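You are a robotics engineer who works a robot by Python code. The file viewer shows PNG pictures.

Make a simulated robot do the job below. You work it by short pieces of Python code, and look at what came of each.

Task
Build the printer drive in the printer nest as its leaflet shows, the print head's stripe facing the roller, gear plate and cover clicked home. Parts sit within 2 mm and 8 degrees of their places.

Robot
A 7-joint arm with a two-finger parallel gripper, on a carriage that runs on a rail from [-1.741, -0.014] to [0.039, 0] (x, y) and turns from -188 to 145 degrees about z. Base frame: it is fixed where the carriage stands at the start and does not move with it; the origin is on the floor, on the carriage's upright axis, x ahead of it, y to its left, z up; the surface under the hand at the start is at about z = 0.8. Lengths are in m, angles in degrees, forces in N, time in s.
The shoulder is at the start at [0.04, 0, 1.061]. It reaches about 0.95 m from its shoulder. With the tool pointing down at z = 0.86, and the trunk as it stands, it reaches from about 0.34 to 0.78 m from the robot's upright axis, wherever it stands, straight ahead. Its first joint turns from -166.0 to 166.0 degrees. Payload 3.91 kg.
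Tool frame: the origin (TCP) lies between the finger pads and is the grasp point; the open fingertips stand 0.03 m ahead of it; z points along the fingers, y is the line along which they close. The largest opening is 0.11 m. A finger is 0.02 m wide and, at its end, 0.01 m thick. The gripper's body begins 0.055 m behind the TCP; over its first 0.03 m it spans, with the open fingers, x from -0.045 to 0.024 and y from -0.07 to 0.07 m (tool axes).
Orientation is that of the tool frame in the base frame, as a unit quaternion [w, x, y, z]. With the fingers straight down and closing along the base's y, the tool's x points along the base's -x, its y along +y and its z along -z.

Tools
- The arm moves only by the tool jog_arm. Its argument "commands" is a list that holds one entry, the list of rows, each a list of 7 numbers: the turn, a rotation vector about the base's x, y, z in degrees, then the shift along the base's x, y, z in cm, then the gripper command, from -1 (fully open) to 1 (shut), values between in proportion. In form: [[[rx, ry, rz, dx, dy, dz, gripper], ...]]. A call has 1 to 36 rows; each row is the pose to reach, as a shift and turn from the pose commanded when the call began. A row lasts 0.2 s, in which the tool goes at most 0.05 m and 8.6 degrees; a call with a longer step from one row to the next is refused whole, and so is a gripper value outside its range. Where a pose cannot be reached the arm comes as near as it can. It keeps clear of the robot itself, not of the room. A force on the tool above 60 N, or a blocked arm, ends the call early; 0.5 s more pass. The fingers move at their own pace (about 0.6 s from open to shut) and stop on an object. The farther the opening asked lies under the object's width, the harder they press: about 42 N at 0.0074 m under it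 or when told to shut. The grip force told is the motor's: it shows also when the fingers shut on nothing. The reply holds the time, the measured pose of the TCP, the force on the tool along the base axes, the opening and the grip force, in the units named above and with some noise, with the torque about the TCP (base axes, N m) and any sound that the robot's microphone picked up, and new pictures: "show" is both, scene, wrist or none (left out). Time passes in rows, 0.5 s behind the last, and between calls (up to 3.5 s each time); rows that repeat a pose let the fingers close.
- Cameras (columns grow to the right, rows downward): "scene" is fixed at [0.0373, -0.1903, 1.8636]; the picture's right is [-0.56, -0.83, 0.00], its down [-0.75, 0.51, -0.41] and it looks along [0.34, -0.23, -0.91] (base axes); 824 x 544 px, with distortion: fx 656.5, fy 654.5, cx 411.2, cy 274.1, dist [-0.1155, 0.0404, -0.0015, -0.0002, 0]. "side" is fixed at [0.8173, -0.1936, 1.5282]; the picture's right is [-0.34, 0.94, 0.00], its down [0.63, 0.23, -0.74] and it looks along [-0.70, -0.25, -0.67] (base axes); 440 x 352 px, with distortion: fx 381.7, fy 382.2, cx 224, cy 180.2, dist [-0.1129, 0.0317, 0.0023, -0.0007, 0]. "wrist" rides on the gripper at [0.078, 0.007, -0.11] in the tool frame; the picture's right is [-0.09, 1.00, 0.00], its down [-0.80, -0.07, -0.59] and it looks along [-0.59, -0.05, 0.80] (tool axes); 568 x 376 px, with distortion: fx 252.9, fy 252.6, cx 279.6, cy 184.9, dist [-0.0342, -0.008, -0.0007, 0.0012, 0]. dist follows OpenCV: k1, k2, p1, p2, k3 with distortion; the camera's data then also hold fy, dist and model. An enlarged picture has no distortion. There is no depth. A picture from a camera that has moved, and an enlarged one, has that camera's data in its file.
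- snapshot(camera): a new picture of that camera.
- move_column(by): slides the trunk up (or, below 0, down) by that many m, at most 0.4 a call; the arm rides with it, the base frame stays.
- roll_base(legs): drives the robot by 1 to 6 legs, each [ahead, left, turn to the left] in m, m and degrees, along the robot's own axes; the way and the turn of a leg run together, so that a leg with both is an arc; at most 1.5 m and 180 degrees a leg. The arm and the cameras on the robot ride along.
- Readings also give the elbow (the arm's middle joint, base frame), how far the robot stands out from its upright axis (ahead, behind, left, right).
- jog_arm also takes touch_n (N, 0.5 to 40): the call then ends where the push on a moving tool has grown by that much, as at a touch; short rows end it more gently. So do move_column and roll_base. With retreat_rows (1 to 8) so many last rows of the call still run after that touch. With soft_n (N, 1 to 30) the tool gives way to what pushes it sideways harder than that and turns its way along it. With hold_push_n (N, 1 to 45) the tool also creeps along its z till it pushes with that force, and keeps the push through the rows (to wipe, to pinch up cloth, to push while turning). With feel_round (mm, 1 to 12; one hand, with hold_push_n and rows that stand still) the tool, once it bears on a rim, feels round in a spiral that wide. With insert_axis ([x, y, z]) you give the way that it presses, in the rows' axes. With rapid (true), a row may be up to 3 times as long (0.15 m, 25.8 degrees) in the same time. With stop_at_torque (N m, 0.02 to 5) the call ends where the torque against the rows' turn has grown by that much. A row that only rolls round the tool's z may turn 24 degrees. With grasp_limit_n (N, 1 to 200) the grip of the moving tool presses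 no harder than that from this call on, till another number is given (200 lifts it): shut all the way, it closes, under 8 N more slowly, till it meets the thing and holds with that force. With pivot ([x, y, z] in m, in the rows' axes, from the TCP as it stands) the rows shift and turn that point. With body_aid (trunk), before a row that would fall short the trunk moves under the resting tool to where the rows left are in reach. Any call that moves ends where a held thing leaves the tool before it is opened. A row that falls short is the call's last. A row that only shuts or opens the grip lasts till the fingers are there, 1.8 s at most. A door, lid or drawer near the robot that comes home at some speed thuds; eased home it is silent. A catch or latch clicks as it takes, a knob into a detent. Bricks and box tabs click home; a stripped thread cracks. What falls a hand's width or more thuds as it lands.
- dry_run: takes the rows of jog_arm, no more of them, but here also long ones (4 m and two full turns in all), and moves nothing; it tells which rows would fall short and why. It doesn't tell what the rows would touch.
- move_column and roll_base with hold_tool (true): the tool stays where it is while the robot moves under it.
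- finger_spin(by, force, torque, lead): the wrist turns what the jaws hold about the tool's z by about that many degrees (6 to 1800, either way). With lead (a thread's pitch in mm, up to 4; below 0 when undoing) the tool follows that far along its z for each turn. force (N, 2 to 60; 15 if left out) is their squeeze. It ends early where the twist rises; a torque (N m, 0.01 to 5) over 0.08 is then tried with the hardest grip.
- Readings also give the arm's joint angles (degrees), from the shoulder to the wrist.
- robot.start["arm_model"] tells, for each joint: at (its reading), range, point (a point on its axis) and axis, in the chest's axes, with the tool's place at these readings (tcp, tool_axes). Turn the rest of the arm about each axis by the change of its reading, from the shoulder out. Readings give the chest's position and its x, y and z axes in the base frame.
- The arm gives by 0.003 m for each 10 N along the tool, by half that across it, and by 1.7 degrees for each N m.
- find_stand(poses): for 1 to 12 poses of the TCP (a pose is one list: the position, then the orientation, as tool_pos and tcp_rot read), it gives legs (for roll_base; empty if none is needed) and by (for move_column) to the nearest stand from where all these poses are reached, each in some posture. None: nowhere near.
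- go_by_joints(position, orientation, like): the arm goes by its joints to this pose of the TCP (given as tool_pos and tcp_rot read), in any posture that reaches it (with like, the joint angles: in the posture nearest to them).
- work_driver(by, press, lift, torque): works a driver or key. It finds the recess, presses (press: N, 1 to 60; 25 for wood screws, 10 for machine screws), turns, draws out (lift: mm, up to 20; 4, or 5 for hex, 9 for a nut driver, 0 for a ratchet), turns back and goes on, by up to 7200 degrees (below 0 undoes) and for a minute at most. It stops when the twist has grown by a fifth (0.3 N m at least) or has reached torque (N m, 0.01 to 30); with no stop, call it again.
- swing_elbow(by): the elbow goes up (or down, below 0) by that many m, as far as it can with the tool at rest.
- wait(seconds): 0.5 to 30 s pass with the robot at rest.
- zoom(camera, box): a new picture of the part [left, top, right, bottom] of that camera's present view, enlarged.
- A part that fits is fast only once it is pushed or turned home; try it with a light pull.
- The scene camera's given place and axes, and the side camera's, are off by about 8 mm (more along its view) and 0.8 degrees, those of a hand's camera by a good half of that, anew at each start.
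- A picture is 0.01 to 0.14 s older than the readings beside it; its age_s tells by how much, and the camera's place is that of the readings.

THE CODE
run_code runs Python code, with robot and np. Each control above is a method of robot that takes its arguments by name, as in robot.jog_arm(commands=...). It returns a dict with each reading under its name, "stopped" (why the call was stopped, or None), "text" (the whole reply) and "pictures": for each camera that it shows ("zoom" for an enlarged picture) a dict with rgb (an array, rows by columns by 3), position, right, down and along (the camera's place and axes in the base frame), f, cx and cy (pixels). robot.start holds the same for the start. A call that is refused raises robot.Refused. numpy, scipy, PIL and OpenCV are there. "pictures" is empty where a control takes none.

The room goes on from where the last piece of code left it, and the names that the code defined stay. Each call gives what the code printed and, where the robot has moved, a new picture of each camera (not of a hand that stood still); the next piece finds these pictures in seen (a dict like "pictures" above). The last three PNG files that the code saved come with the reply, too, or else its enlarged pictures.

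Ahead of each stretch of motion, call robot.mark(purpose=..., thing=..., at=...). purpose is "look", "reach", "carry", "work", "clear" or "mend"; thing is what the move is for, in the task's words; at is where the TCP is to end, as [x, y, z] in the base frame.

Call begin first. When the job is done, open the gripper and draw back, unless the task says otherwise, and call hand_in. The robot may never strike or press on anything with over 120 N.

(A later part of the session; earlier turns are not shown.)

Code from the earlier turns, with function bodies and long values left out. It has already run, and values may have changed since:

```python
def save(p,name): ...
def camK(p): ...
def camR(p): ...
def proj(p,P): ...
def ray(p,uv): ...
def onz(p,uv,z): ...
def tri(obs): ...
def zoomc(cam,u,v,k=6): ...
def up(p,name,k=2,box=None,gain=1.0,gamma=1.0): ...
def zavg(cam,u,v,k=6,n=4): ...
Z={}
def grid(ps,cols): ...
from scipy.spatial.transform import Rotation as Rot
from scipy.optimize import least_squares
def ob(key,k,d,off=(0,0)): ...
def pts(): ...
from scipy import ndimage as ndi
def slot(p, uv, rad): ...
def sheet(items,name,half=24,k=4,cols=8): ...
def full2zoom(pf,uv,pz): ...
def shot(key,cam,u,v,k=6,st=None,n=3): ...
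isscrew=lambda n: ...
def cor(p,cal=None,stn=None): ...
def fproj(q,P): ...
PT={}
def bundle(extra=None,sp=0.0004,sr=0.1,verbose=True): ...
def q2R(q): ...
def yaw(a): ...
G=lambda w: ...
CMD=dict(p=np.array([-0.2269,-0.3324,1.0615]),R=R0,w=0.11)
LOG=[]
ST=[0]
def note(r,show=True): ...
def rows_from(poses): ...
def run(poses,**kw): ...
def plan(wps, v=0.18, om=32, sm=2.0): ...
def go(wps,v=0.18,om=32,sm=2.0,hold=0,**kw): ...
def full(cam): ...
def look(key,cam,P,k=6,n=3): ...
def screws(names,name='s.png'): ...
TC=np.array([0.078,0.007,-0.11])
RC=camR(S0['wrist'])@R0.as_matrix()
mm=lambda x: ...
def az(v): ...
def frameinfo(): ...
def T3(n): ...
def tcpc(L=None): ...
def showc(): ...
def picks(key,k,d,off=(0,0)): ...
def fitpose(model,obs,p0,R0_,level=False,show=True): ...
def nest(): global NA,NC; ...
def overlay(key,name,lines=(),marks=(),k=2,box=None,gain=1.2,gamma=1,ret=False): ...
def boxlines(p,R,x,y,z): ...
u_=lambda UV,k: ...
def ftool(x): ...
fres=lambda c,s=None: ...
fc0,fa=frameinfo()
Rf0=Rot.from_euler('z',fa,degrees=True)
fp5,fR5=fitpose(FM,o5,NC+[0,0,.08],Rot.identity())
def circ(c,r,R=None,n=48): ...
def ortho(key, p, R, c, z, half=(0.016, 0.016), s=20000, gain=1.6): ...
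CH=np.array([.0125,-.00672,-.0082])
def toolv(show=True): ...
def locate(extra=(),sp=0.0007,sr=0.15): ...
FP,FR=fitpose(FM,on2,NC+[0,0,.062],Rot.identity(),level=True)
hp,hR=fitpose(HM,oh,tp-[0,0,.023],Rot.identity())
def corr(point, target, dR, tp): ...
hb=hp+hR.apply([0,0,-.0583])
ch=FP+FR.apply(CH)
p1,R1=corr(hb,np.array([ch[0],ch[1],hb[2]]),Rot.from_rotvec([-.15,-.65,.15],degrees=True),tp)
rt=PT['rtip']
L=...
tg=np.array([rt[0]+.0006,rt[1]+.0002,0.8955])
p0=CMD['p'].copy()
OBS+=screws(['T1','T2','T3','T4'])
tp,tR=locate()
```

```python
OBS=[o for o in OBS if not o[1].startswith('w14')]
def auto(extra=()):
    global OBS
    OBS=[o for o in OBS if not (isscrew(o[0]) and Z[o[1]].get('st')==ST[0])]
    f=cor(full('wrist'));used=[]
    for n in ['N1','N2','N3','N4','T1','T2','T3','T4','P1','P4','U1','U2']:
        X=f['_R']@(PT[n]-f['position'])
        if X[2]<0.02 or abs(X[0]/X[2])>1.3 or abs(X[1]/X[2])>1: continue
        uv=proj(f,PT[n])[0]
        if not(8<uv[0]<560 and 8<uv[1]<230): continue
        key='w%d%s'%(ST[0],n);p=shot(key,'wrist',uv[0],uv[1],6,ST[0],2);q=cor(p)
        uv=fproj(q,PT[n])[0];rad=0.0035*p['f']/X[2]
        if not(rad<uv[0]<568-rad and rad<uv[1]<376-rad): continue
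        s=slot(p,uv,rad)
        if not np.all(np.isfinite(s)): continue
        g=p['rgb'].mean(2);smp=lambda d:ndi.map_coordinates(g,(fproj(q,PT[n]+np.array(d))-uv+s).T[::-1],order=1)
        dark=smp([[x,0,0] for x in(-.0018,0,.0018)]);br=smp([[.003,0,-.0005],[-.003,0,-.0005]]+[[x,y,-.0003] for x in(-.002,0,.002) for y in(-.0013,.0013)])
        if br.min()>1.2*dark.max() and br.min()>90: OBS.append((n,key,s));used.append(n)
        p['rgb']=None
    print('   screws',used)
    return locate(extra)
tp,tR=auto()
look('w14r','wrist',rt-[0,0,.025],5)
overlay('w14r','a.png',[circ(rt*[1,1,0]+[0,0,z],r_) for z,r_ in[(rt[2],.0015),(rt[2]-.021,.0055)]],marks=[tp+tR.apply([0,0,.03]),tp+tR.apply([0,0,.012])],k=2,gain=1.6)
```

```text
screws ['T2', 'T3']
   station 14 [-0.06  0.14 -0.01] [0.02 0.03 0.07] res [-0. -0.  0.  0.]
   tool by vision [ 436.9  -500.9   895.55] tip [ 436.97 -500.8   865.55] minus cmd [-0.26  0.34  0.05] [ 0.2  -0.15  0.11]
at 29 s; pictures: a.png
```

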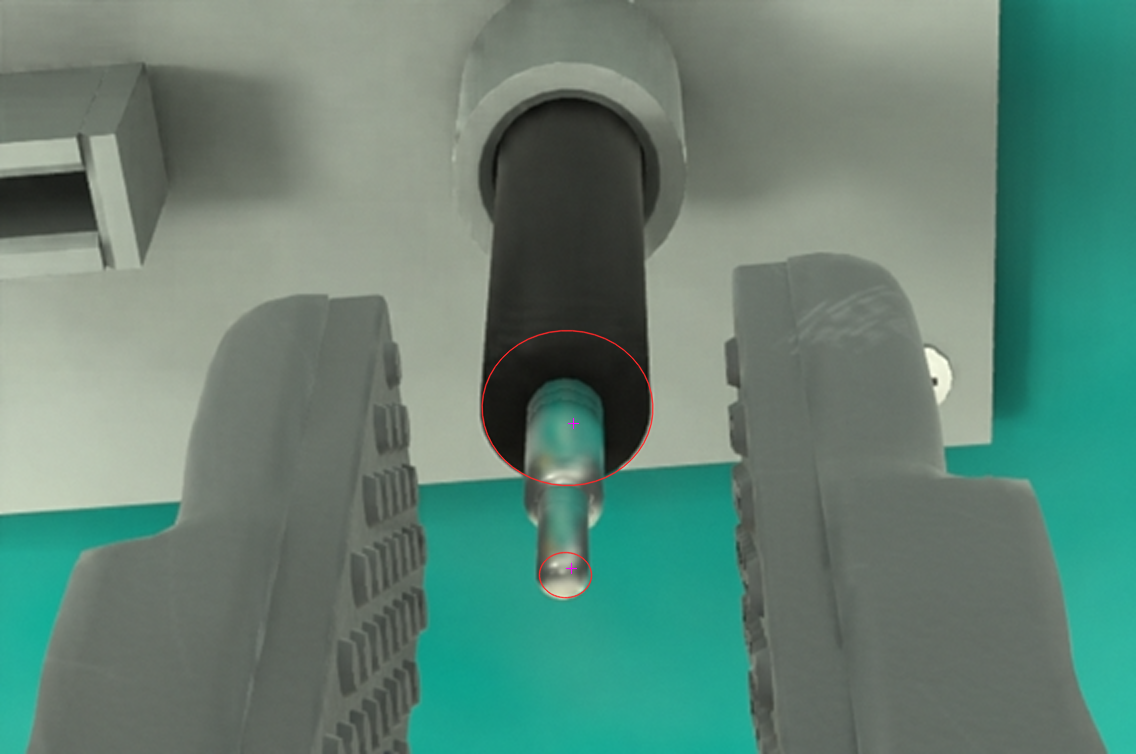

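```python
p1=CMD['p']+[-.0005,-.0003,-.0003]
r=run([(p1,CMD['R'],0.012),(p1,CMD['R'],0.0)],grasp_limit_n=20)
assert 0.003<r['width']<0.006
TB=np.array([.0125,.0053,-.006]);tb=FP+FR.apply(TB)
robot.mark(purpose='carry',thing='roller',at=[tb[0],tb[1],0.906])
p0=CMD['p'].copy();t2=tb+[.0004,.0006,0]
r=go([(p0+[0,0,.035],None,None,0.06),((p0[0]-.018,p0[1]+.03,0.977),None,None),((t2[0],t2[1],0.979),yaw(0.7-90),None),((t2[0],t2[1],0.964),None,None,0.05)],v=0.15);showc()
tp,tR=auto()
look('w16r','wrist',tb+[0,0,.03],4);look('d16','side',tb+[0,0,.015])
rb=tp+tR.apply([0,0,.091]);L=[circ(tp+tR.apply([0,0,z]),r_) for z,r_ in[(.012,.0015),(.033,.0055),(.091,.0055)]]+[circ(tb,.008)]
up(grid([overlay('w16r','',L,k=3,box=[180,30,380,350],ret=True,gain=1.6),overlay('d16','',L,k=5,box=[160,70,300,260],ret=True)],2),'a.png',1)
```

```text
st 15 t 30.4 pos [ 437.9 -501.7  895.5] cmd [ 436.7 -501.5  895.2] drot [ 0.08 -0.08  0.11] F [-0.1, 0.3, 0.3] T [0.03, 0.0, -0.02] w 0.0036 22.6 stopped: None
    {"joints allow a turn about the tool's z of": [160.0, -240.0]}
st 16 t 33.5 pos [ 335.5 -347.3  964.4] cmd [ 333.4 -346.4  964. ] drot [ 0.08 -0.08  0.11] F [0.4, 0.1, 0.0] T [-0.03, -0.03, -0.03] w 0.0036 22.4 stopped: None
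    {"joints allow a turn about the tool's z of": [190.0, -270.0]}
   cam-derived tcp [ 332.47 -347.81  965.62] minus cmd [-0.94 -1.43  1.62] [ 0.2  -0.1   0.09]
   screws ['N1', 'N2', 'N3', 'N4', 'T2', 'T4', 'P1', 'P4', 'U1', 'U2']
   station 16 [ 1.33 -0.3   0.12] [ 0.07  0.06 -0.01] res [-0.  -0.2  1.5  0.4  0.1 -0.3 -0.7 -0.1 -1.  -0.4 -0.3  0.9  0.9  0.5 -1.1 -0.7 -0.6  0.5  1.8 -0.4]
   tool by vision [ 333.46 -347.31  965.39] tip [ 333.48 -347.18  935.39] minus cmd [ 0.05 -0.94  1.39] [ 0.27 -0.04  0.08]
at 34 s; pictures: scene, wrist, side, a.png
```

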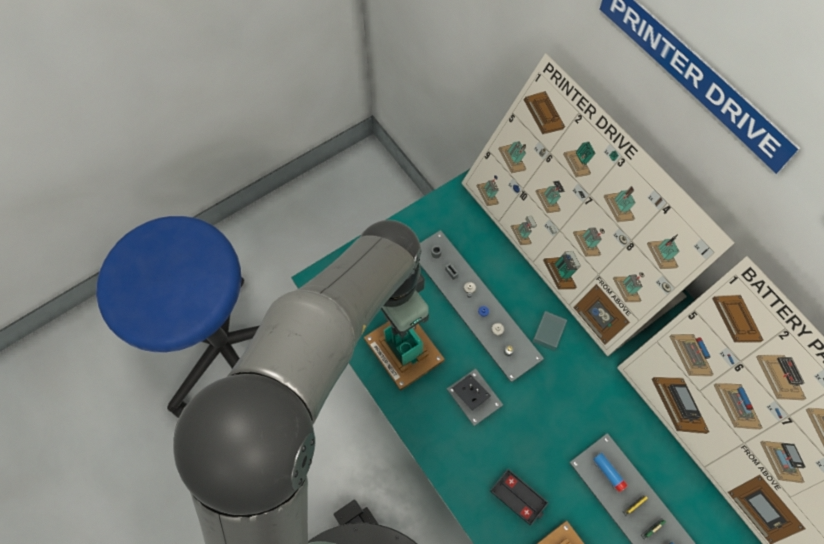

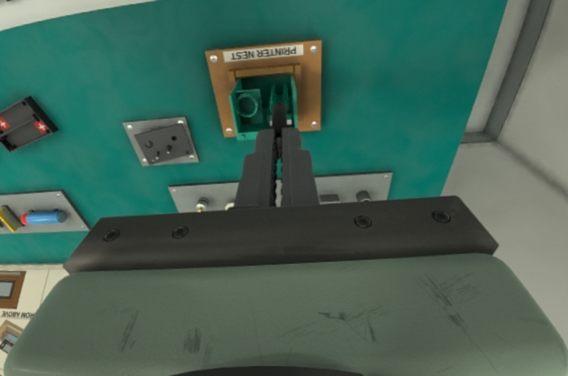

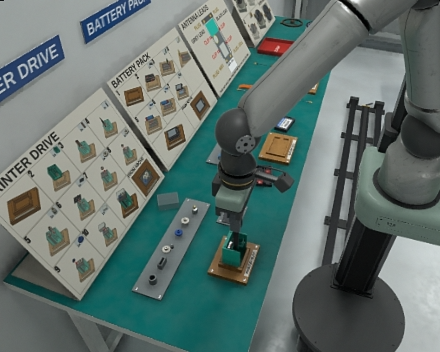

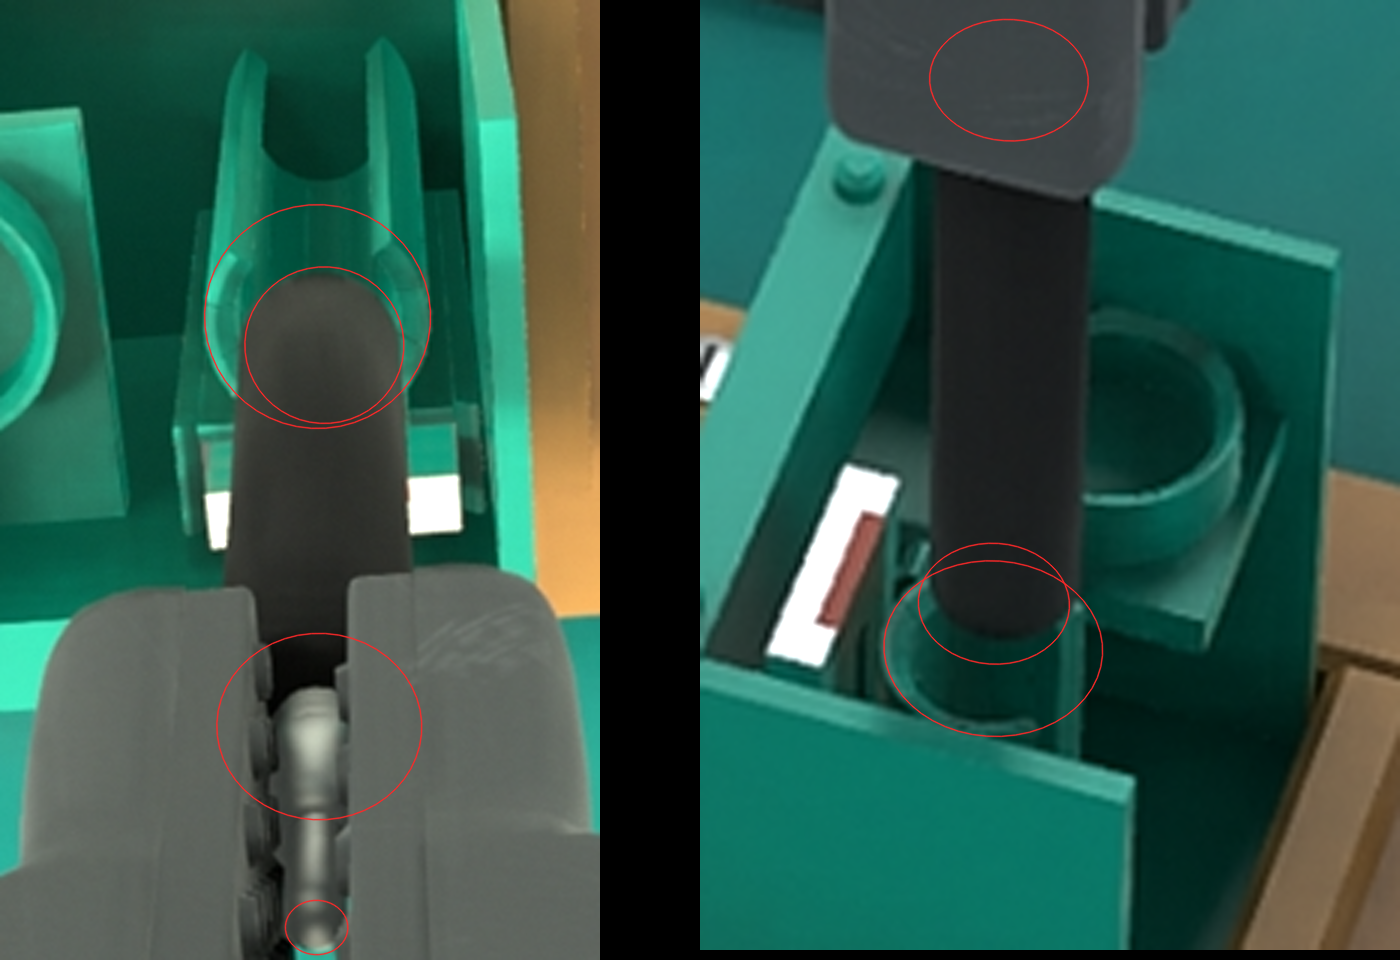

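```python
rb=tp+tR.apply([0,0,.091])+[-.00015,.0009,0]
p1,R1=corr(rb,np.array([tb[0],tb[1],rb[2]]),Rot.from_rotvec([-.45,0,0],degrees=True),tp);print(mm(p1-CMD['p']))
r=go([(p1+[0,0,-.003],R1,None,0.010),(p1+[0,0,-.0595],None,None,0.024)],touch_n=4);showc()
tp,tR=auto()
```

```text
[-0.37 -0.27  0.01]
st 17 t 35.2 pos [ 334.2 -346.4  955. ] cmd [ 334.2 -346.4  955. ] drot [ 0.21  0.24 -0.05] F [0.5, 0.4, 1.2] T [-0.01, 0.0, 0.01] w 0.0036 22.2 stopped: stopped in row 6: the force on the tool changed by as much as was asked; the commanded pose now lies on the row's line, as far along as the tool got
    {"joints allow a turn about the tool's z of": [190.0, -260.0], 'stopped in row 6': "the force on the tool changed by as much as was asked; the commanded pose now lies on the row's line, as far along as the tool got"}
   cam-derived tcp [ 331.83 -347.6   955.52] minus cmd [-2.37 -1.2   0.52] [ 0.23  0.22 -0.  ]
   screws ['N1', 'N2', 'N3', 'N4', 'T2', 'T4', 'P1', 'P4', 'U2']
   station 17 [ 0.43 -0.59  0.61] [0.1  0.03 0.1 ] res [-0.9  0.6  1.4 -0.   0.8  0.1 -0.2 -0.7 -0.7 -0.5 -0.9  1.2  0.3 -0.3 -1.1  0.1  1.4 -0. ]
   tool by vision [ 332.11 -347.35  955.75] tip [ 331.98 -347.41  925.75] minus cmd [-2.09 -0.95  0.75] [0.33 0.25 0.1 ]
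at 35 s; pictures: scene, wrist, side, 451_zoom.png, 452_zoom.png, 453_zoom.png
```

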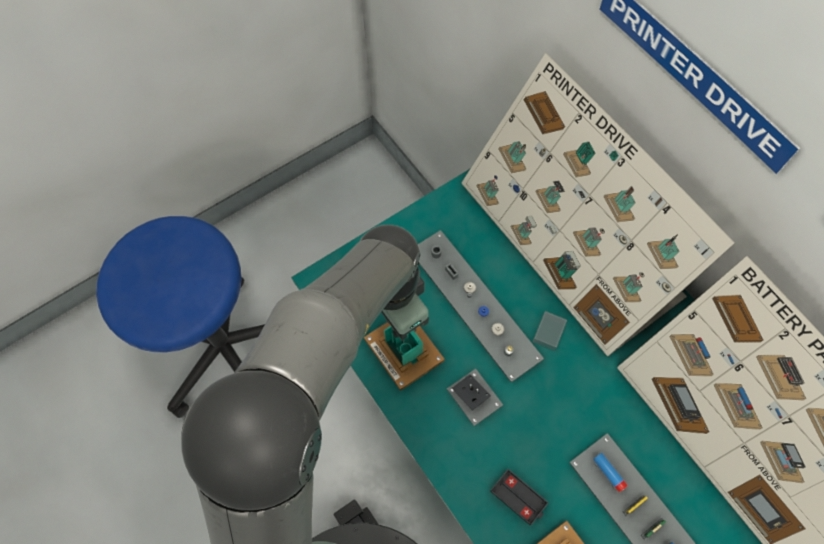

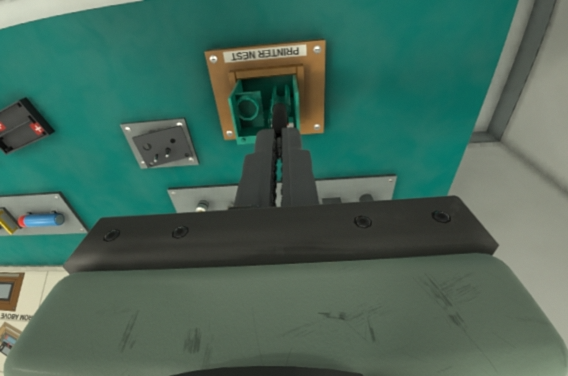

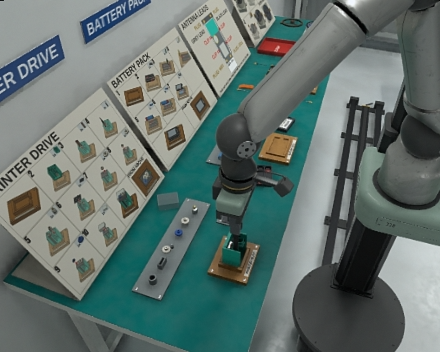

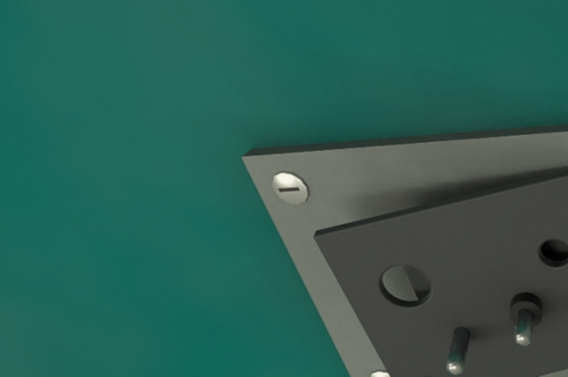

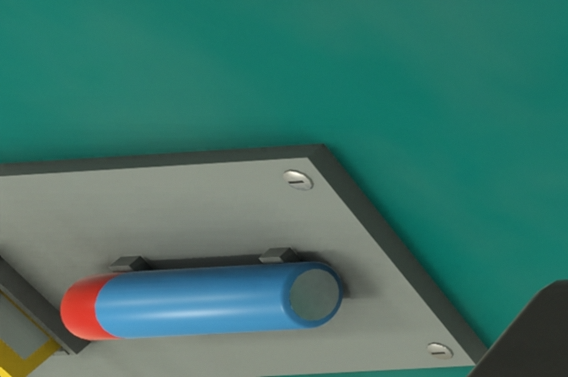

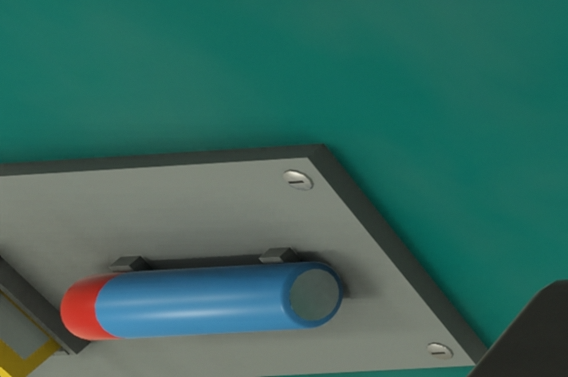

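```python
CMD['p']=np.array([p1[0],p1[1],0.9552])
def run(poses,**kw):
    p00=CMD['p'].copy();R00=CMD['R']
    r=robot.jog_arm(commands=[rows_from(poses)],**kw)
    p,R,w=poses[-1]
    if r['stopped']:
        wp=robot.snapshot(camera='wrist')['pictures']['wrist'];Rt=camR(wp).T@RC;m=(wp['position']-Rt@TC+np.array(r['tool_pos']))/2
        P=np.array([p00]+[q[0] for q in poses]);t=np.linspace(0,len(P)-1,2000);PP=np.c_[[np.interp(t,np.arange(len(P)),P[:,i]) for i in range(3)]].T
        i=np.argmin((((PP-m)*[.3,.3,1])**2).sum(1));j=int(round(t[i]))
        CMD.update(p=PP[i],R=poses[j-1][1] if j else R00,w=poses[max(j-1,0)][2])
    else: CMD.update(p=np.array(p,float),R=R,w=w)
    return note(r)
def note(r,show=True):
    ST[0]+=1
    wp=robot.snapshot(camera='wrist')['pictures']['wrist']
    LOG.append(dict(st=ST[0],p=CMD['p'].copy(),R=CMD['R'],r={k:v for k,v in r.items() if k!='pictures'},cp=wp['position'],cR=camR(wp)))
    print('st',ST[0],'t',r['time'],'pos',np.round(np.array(r['tool_pos'])*1000,1),'cmd',np.round(CMD['p']*1000,1),'F',r['wrist_force'],'T',r['torque'],'w',r['width'],r['gripper_force'],'stopped:',r['stopped'])
    ex={k:v for k,v in r.items() if k not in robot.start and not k.startswith(('joints allow','stopped'))}
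    if ex: print('   ',ex)
    return r
look('w17r','wrist',tb+[0,0,.03],4);look('d17','side',tb+[0,0,.015])
L=[circ(tb+[0,0,z],r_) for z,r_ in[(0,.008),(0,.0055),(.03,.0055)]]+boxlines(FP,FR,(-.027,.027),(-.01987,.01987),(0,0))
up(grid([overlay('w17r','',L,k=3,box=[180,30,380,350],ret=True,gain=1.6),overlay('d17','',L,k=5,box=[160,70,300,260],ret=True)],2),'a.png',1)
for L_ in LOG[-7:]: print(L_['st'],L_['r']['joint angles'],L_['r']['chest position'])
```

```text
11 [43.1, 24.1, -9.2, 112.4, 5.3, 44.0, 33.9] [-0.0, -0.0005, 1.0608]
12 [45.2, 28.9, -6.6, 114.1, 5.5, 36.9, 33.9] [-0.0, -0.0004, 1.061]
13 [45.3, 28.7, -6.5, 114.5, 5.7, 36.3, 33.7] [-0.0, -0.0004, 1.061]
14 [47.5, 51.5, -7.0, 72.6, 6.8, 56.4, 33.6] [-0.0, -0.0004, 1.061]
15 [47.6, 51.5, -7.1, 72.5, 6.8, 56.5, 33.5] [-0.0, -0.0004, 1.061]
16 [41.9, 22.0, -9.2, 113.7, 5.1, 44.7, 35.1] [-0.0, -0.0004, 1.061]
17 [43.5, 22.6, -7.2, 114.3, 3.5, 43.2, 36.4] [-0.0, -0.0004, 1.0601]
at 35 s; pictures: a.png
```

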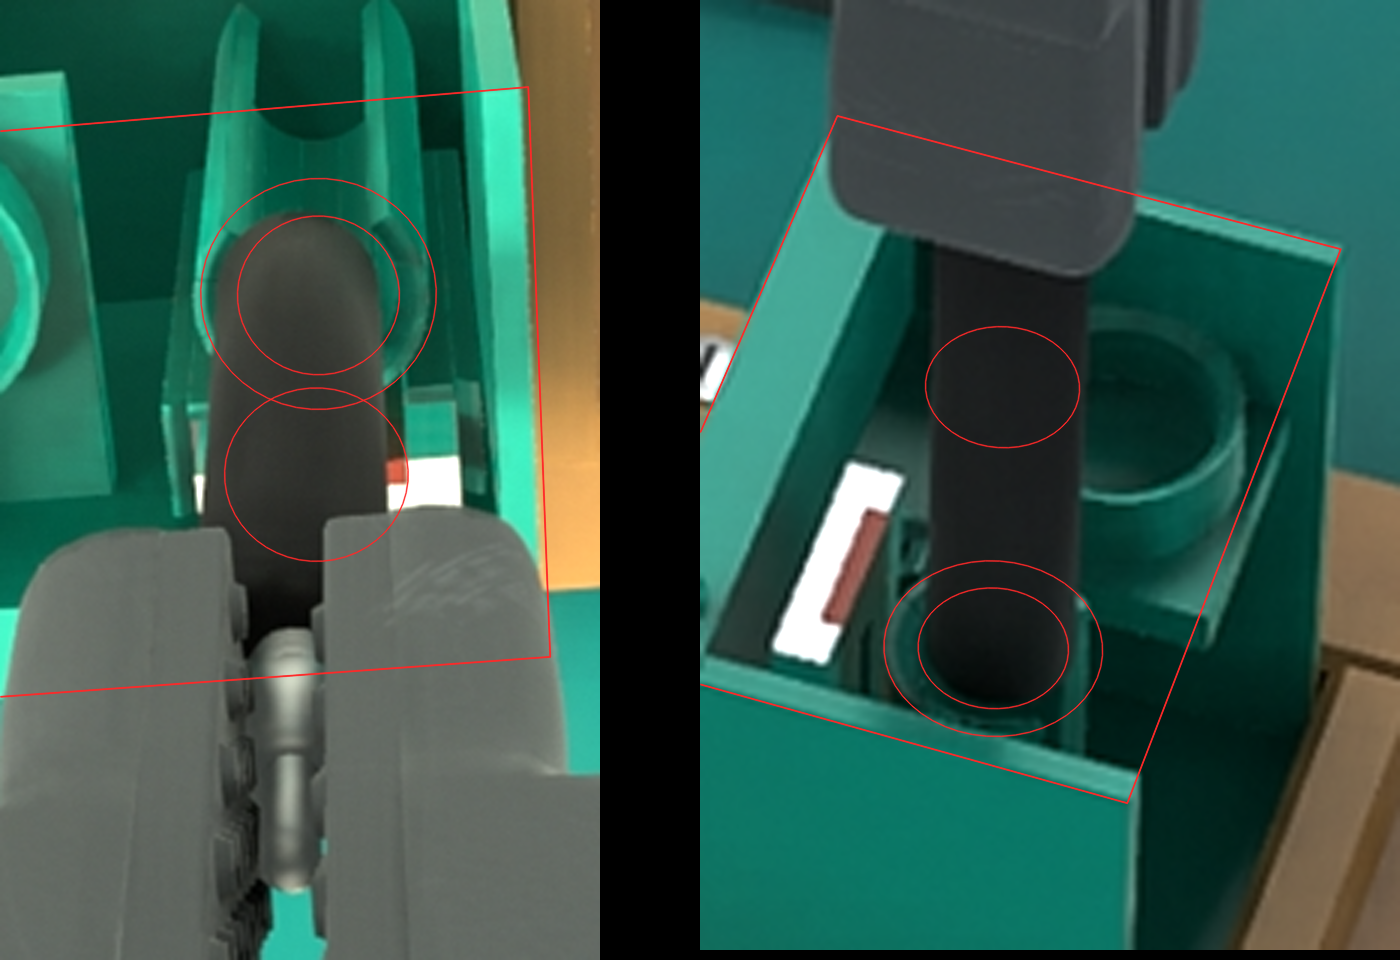

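```python
p1=CMD['p']+[.0010,-.0003,0]
r=go([(p1,None,None,0.004),(p1+[-.0003,0,-.0500],None,None,0.024)],touch_n=6);showc()
tp,tR=auto()
look('w18r','wrist',tb+[0,0,.0],4);look('d18','side',tb+[0,0,-.01])
L=[circ(tb+[0,0,z],r_) for z,r_ in[(0,.008),(0.0045,.0055)]]+boxlines(FP,FR,(-.027,.027),(-.01987,.01987),(0,0))
up(grid([overlay('w18r','',L,k=2,box=[60,0,420,350],ret=True,gain=1.6),overlay('d18','',L,k=3,box=[120,70,340,300],ret=True)],2),'a.png',1)
```

```text
st 18 t 36.6 pos [ 334.4 -347.4  954.4] cmd [ 333.7 -346.9  954.3] F [-0.7, -0.2, -0.5] T [-0.03, -0.03, 0.0] w 0.0036 22.3 stopped: stopped in row 5: the force on the tool changed by as much as was asked; the commanded pose now lies on the row's line, as far along as the tool got
   cam-derived tcp [ 332.98 -348.5   954.15] minus cmd [-0.75 -1.65 -0.12] [0.14 0.22 0.26]
   screws ['N1', 'N2', 'N3', 'N4', 'T2', 'T4', 'P1', 'P4', 'U2']
   station 18 [ 0.77 -0.67  1.52] [ 0.19  0.02 -0.15] res [-0.7  0.6  1.2  0.2  0.1 -0.1 -0.1 -0.4 -0.4 -1.  -0.7  1.   1.1  0.6 -1.5 -0.5  0.9 -0.4]
   tool by vision [ 333.32 -348.12  955.16] tip [ 333.19 -348.19  925.16] minus cmd [-0.42 -1.27  0.89] [0.33 0.24 0.11]
at 37 s; pictures: scene, wrist, side, a.png
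```

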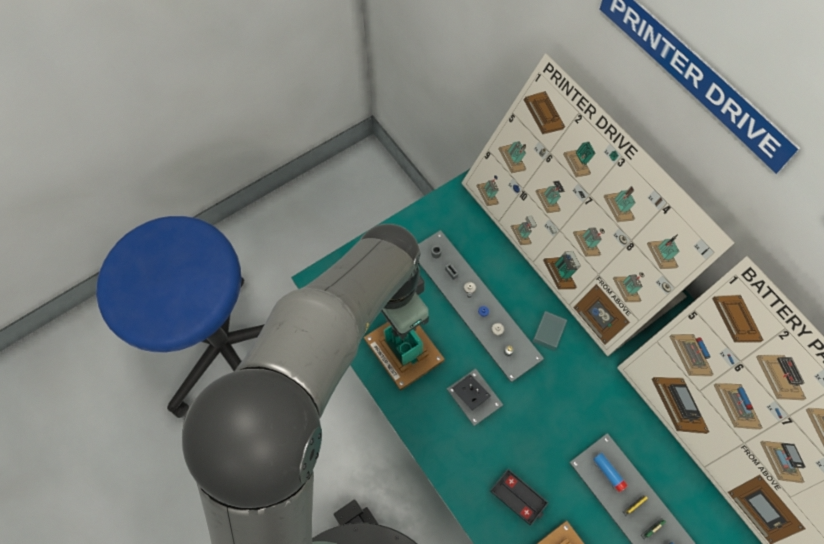

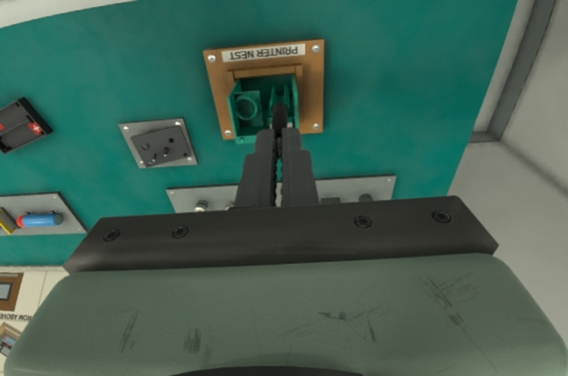

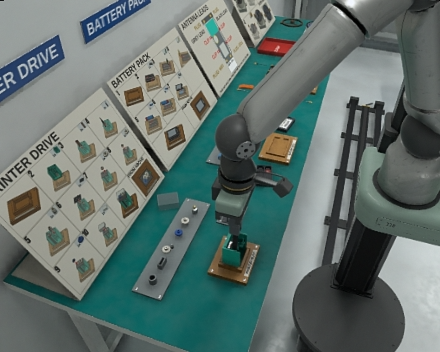

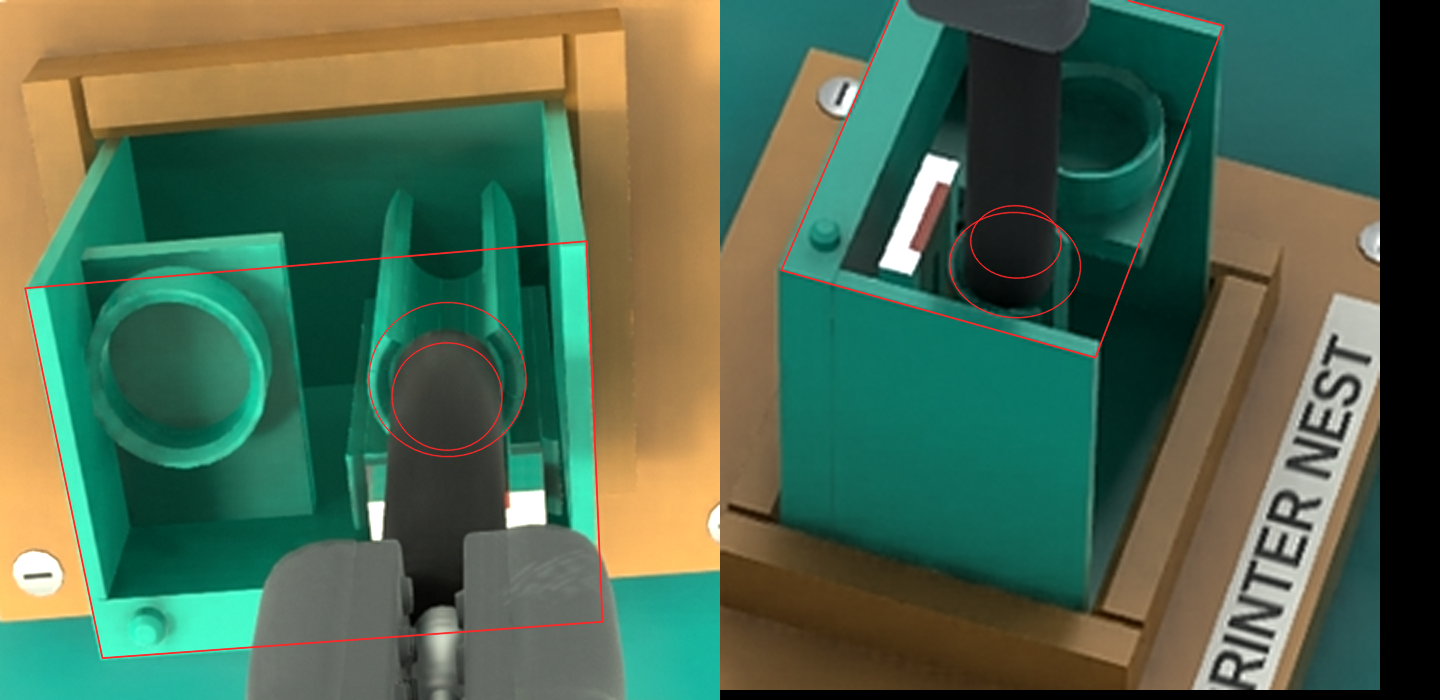

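```python
def edgefit(fun,x0,search=(4,2.5,2),prior=None,show=True,ming=1.5):
    # fun(x) -> list of (picture key, points Nx3, tangents Nx3); fits x to the strongest nearby edges
    x=np.array(x0,float);cs={}
    for s in search:
        data=[]
        for key,P,Tn in fun(x):
            q=cs.setdefault(key,cor(Z[key]));uv=fproj(q,P);t=fproj(q,P+1e-4*Tn)-uv;t/=np.linalg.norm(t,axis=1)[:,None];n=np.c_[-t[:,1],t[:,0]]
            ds=np.arange(-s-1,s+1.01,.25);im=np.sqrt(Z[key]['rgb'].astype(np.float32))*12
            pr=0
            for a in(-1,0,1):
                S=uv[:,None]+a*t[:,None]+ds[None,:,None]*n[:,None]
                pr=pr+np.stack([ndi.map_coordinates(im[...,c],[S[...,1],S[...,0]],order=1,mode='nearest') for c in range(3)],-1)/3
            g=np.linalg.norm(ndi.gaussian_filter1d(pr,2.5,axis=1,order=1),axis=2)[:,4:-4]*4
            i=g.argmax(1);ok=(g.max(1)>ming)&(i>0)&(i<g.shape[1]-1);i=np.clip(i,1,g.shape[1]-2);j=np.arange(len(i))
            d=ds[4:-4][i]+.25*.5*(g[j,i-1]-g[j,i+1])/np.minimum(g[j,i-1]-2*g[j,i]+g[j,i+1],-1e-6)*ok
            data.append((uv+d[:,None]*n,n,ok))
        def res(x):
            r=[(((fproj(cs[k],P)-e)*n).sum(1))[ok] for (k,P,_),(e,n,ok) in zip(fun(x),data)]
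            if prior is not None: r.append((x-x0)/prior)
            return np.concatenate(r)
        o=least_squares(res,x,x_scale=1e-3,loss='cauchy',f_scale=.5);x=o.x
    if show: print('   edgefit n',len(o.fun),'med',np.round(np.median(abs(o.fun)),2),'inl',np.round(np.mean(abs(o.fun)<.7),2))
    return x
def seg(key,a,b,n=20):
    a,b=np.array(a),np.array(b);t=np.linspace(.04,.96,n)[:,None];return key,a+t*(b-a),np.tile((b-a)/np.linalg.norm(b-a),(n,1))
def arc(key,c,r,a0=0,a1=360,n=40,R=None):
    t=np.radians(np.linspace(a0,a1,n));R=R or Rot.identity();return key,np.array(c)+R.apply(np.c_[r*np.cos(t),r*np.sin(t),0*t]),R.apply(np.c_[-np.sin(t),np.cos(t),0*t])
def cyl(key,a,b,r,n=20):
    a,b=np.array(a),np.array(b);s=np.cross(b-a,(a+b)/2-cor(Z[key])['position']);s*=r/np.linalg.norm(s);return [seg(key,a+s,b+s,n),seg(key,a-s,b-s,n)]
def fitframe(keys):
    global FP,FR
    def f(x):
        R=Rot.from_euler('z',x[2]);c=lambda a,b,d=0:np.array([x[0],x[1],FP[2]])+R.apply([a*.027,b*.01987,d]);o=[]
        for k in keys:
            o+=[seg(k,c(1,-1),c(1,1)),seg(k,c(-1,0.2),c(-1,1)),seg(k,c(-1,-1),c(1,-1)),seg(k,c(-1,1),c(-1,1,-.04))]
            o+=[seg(k,c(1,1),c(1,1,-.04))] if k[0]=='w' else [seg(k,c(1,-1),c(1,-1,-.04))]
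        return o
    x=edgefit(f,[FP[0],FP[1],FR.as_rotvec()[2]]);FP=np.array([x[0],x[1],FP[2]]);FR=Rot.from_euler('z',x[2]);print('frame',mm(FP),np.degrees(x[2]))
for wk,dk in(('w16r','d16'),('w17r','d17'),('w18r','d18')):
    fitframe([wk,dk]);tb=FP+FR.apply(TB)
    f=lambda x:cyl(wk,[x[0],x[1],.880],[x[2],x[3],.905],x[4])+cyl(dk,[x[0],x[1],.880],[x[2],x[3],.905],x[4])
    g={'w16r':(.3333,-.346),'w17r':(.3316,-.3466),'w18r':(.3329,-.3476)}[wk]
    x=edgefit(f,[*g,*g,.0055]);print(wk,mm(x),'vs tube',mm(x[:2]-tb[:2]),mm(x[2:4]-tb[:2]))
for key,p,R in[('w2fr',fc0,Rf0),('w5fr',fp5,fR5),('w13h',np.array([.32057,-.35242,.8745]),Rot.from_euler('z',.64,degrees=True))]:
    x=edgefit(lambda x:[arc(key,p+R.apply([x[0],x[1],-.006]),x[2],150,390,R=R)],[.0125,.0053,.008]);print(key,'outer',mm(x))
    x2=edgefit(lambda y:[arc(key,p+R.apply([y[0],x[1],y[1]]),y[2],190,350,R=R)],[.0125,-.008,.0059]);print('  inner x,z,r',mm(x2))
up(Z['d16'],'a.png',7,box=[180,150,260,230],gain=2)
```

```text
edgefit n 187 med 0.24 inl 0.9
frame [ 320.58 -352.65  874.5 ] 0.7240267502328148
   edgefit n 78 med 0.28 inl 0.85
w16r [ 333.34 -346.08  333.42 -346.36    5.54] vs tube [0.33 1.11] [0.4  0.83]
   edgefit n 184 med 0.27 inl 0.92
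frame [ 320.19 -352.48  874.5 ] 0.9148411210447579
   edgefit n 78 med 0.25 inl 0.78
w17r [ 331.77 -346.67  331.62 -346.98    5.61] vs tube [-0.84  0.31] [-0.98 -0.  ]
   edgefit n 185 med 0.21 inl 0.88
frame [ 320.51 -352.65  874.5 ] 0.6076285974336233
   edgefit n 71 med 0.13 inl 0.85
w18r [ 333.14 -347.57  333.22 -347.8     5.66] vs tube [ 0.19 -0.36] [ 0.27 -0.58]
   edgefit n 40 med 0.07 inl 0.95
w2fr outer [12.5   5.12  8.02]
   edgefit n 40 med 0.05 inl 1.0
  inner x,z,r [12.5  -7.25  5.9 ]
   edgefit n 40 med 0.08 inl 0.95
w5fr outer [12.47  5.12  8.01]
   edgefit n 38 med 0.16 inl 0.97
  inner x,z,r [12.43 -7.64  6.07]
   edgefit n 38 med 0.2 inl 0.95
w13h outer [12.38  4.98  7.98]
   edgefit n 37 med 0.22 inl 0.89
  inner x,z,r [12.61 -6.91  5.74]
at 37 s; pictures: a.png
```

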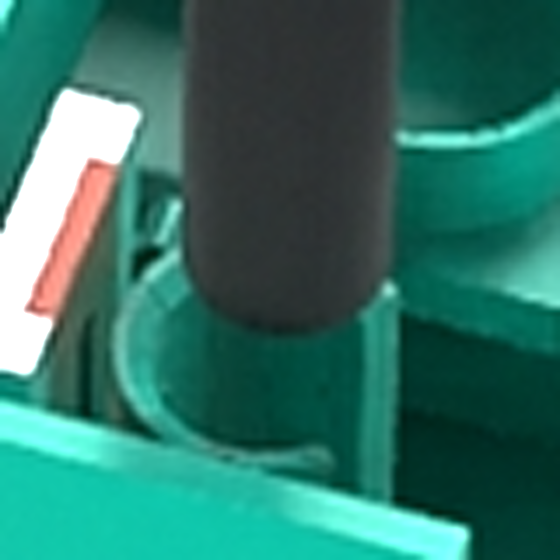

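```python
TB=np.array([.0125,.00518,-.006])
p1=CMD['p']+[-.0001,.0002,0]
r=go([(p1+[0,0,-.0005],None,None,0.003),(p1+[0,0,-.006],None,None,0.008),(p1+[0,.0003,-.0493],None,None,0.024)],touch_n=6);showc()
tp,tR=auto()
look('w19r','wrist',tb+[0,0,.0],4);look('d19','side',tb+[0,0,-.01])
L=[circ(tb+[0,0,z],r_) for z,r_ in[(0,.008),(0.0045,.0055)]]+boxlines(FP,FR,(-.027,.027),(-.01987,.01987),(0,0))
up(grid([overlay('w19r','',L,k=2,box=[60,0,420,350],ret=True,gain=1.6),overlay('d19','',L,k=3,box=[120,70,340,300],ret=True)],2),'a.png',1)
```

```text
st 19 t 40.1 pos [ 335.4 -346.5  905.7] cmd [ 333.6 -346.4  905. ] F [0.9, -0.1, 0.3] T [-0.05, 0.01, -0.02] w 0.0036 22.6 stopped: None
   cam-derived tcp [ 333.76 -347.    905.66] minus cmd [ 0.13 -0.64  0.69] [-0.19 -0.15  0.01]
   screws ['N1', 'N2', 'N4', 'P1', 'P4', 'U2']
   station 19 [-0.2  -0.38  0.51] [0.17 0.03 0.09] res [-1.2 -0.1  0.4  0.2  0.3 -0.8  1.6  0.4 -1.4  1.2  0.3 -0.7]
   tool by vision [ 333.4  -346.39  905.67] tip [ 333.46 -346.63  875.67] minus cmd [-0.23 -0.04  0.7 ] [-0.01 -0.13  0.09]
at 40 s; pictures: scene, wrist, side, a.png
```

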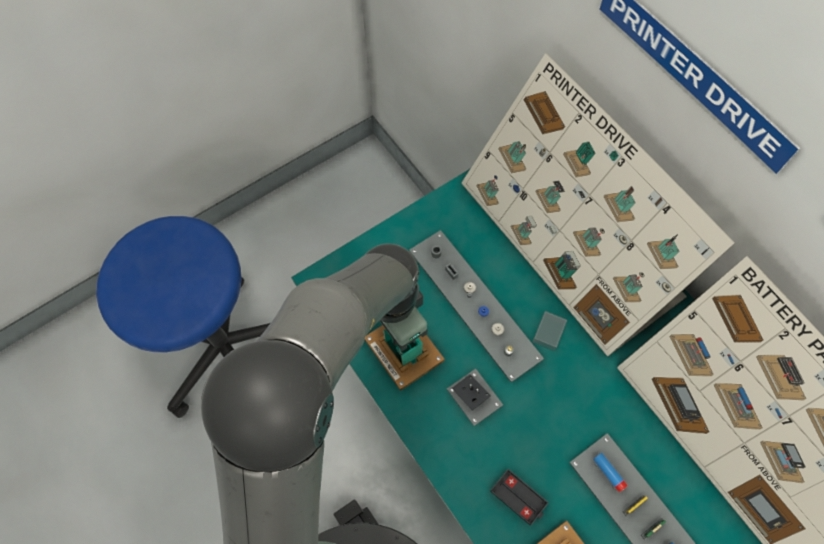

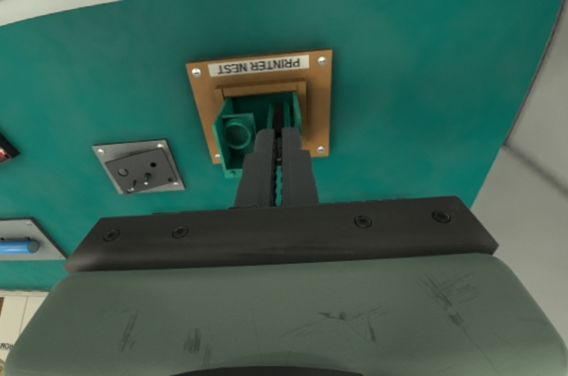

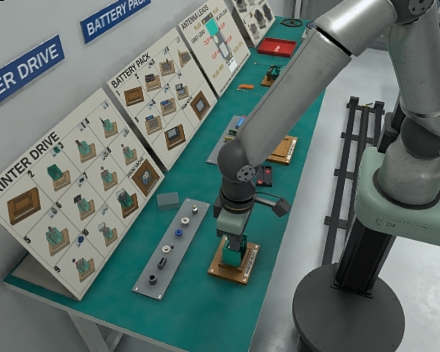

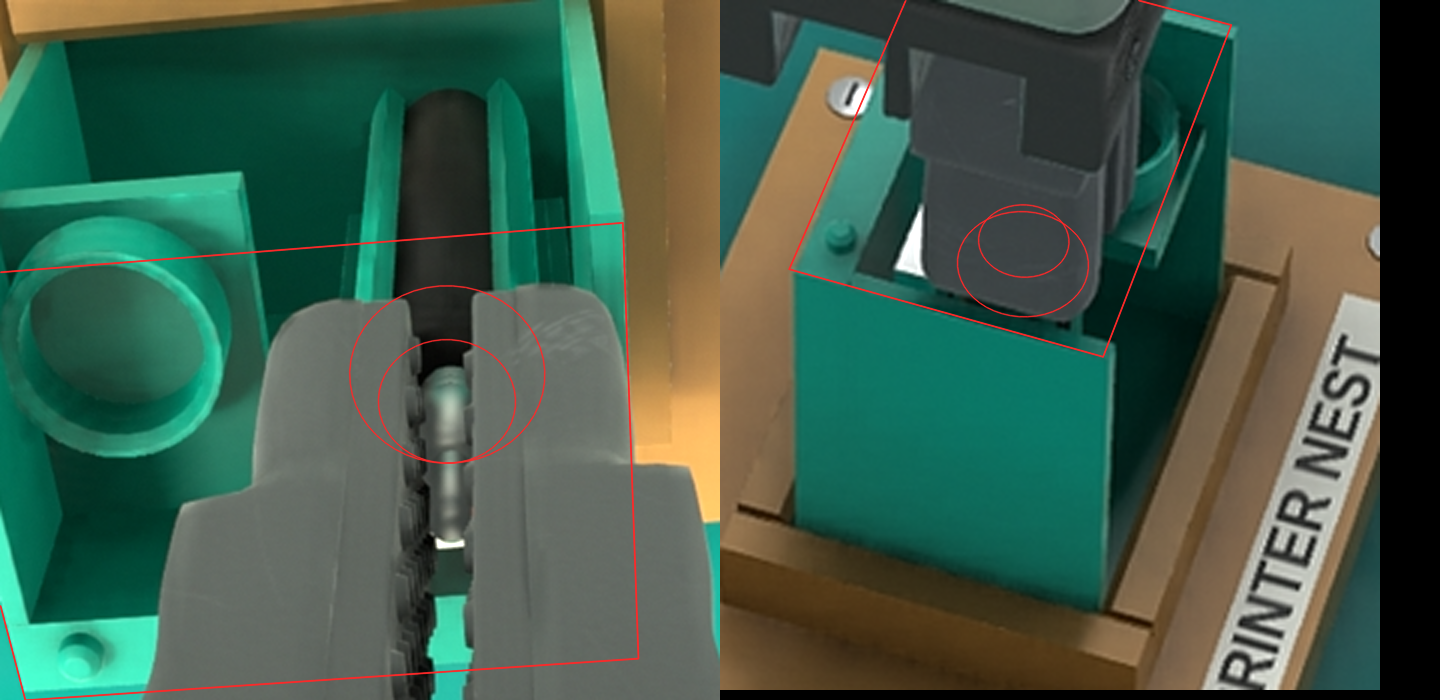

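```python
mt=PT['motor'];print(mm(mt));zt=PT['Tc1'][2]
f=lambda x:[arc(k,[x[0],x[1],x[2]],x[3]) for k in('s_gears','d_gears','w1gB')]
xm=edgefit(f,[mt[0],mt[1],zt+.0172,.0074],search=(5,3,2));print(mm(xm),mm(xm[2]-zt))
L=[circ([xm[0],xm[1],z],r_) for z,r_ in[(zt,xm[3]),(xm[2],xm[3]),(mt[2]-.0005,.004)]]
def crop(key,P,h,L,k,**kw):
    u,v=fproj(cor(Z[key]),P)[0].astype(int);hx,hy=(h,h) if np.isscalar(h) else h
    return overlay(key,'',L,k=k,box=[max(u-hx,0),max(v-hy,0),u+hx,v+hy],ret=True,**kw)
c=np.array([xm[0],xm[1],zt+.013])
up(grid([crop('s_gears',c,50,L,5),crop('d_gears',c,36,L,7),crop('w1gB',c,70,L,3.5)],3),'a.png',1)
p0=CMD['p'].copy()
robot.mark(purpose='clear',thing='roller',at=[p0[0],p0[1],0.94])
r=run([(p0,CMD['R'],0.014)])
tg=np.array([xm[0]+.0002,xm[1]+.0002,mt[2]+.036])
robot.mark(purpose='reach',thing='motor',at=[tg[0],tg[1],0.853])
r=go([((p0[0],p0[1],0.944),None,0.016,0.08),((tg[0]+.012,tg[1]+.016,0.905),yaw(0.7-90),0.020),((tg[0],tg[1],tg[2]+.012),None,None,0.1),(tg,None,None,0.06)]);showc()
tp,tR=auto()
look('w21m','wrist',mt,6);up(crop('w21m',mt,(200,150),L,2,marks=[tp+tR.apply([0,0,.036])]),'b.png',1)
look('d21','side',FP);look('s21','scene',FP);up(grid([Z['d21'],Z['s21']['rgb'][100:451,200:640]],2),'c.png',1.7)
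```

```text
[ 214.83 -494.94  829.62]
   edgefit n 117 med 0.23 inl 0.85
[ 214.81 -494.76  822.03    7.25] 17.9
st 20 t 40.7 pos [ 335.2 -346.4  905.7] cmd [ 333.6 -346.4  905. ] F [-0.4, 0.1, -0.7] T [0.03, 0.01, 0.01] w 0.0135 0.1 stopped: None
    {'mean force': [0.21, 0.28, 0.14]}
st 21 t 43.6 pos [ 215.6 -495.4  866.4] cmd [ 215.  -494.6  865.6] F [-1.1, 0.4, -0.3] T [-0.02, 0.0, 0.0] w 0.0195 0.0 stopped: None
   cam-derived tcp [ 214.26 -494.04  864.47] minus cmd [-0.75  0.52 -1.15] [ 0.23 -0.19  0.02]
   screws ['T4', 'P1', 'U1']
   station 21 [-0.14 -0.5   1.41] [-0.14  0.04  0.11] res [-1.8 -0.5  1.   0.2  0.3  0.4]
   tool by vision [ 213.97 -494.16  865.79] tip [ 214.05 -494.11  835.79] minus cmd [-1.04  0.4   0.17] [ 0.09 -0.16  0.13]
at 44 s; pictures: scene, wrist, side, a.png, b.png, c.png
```

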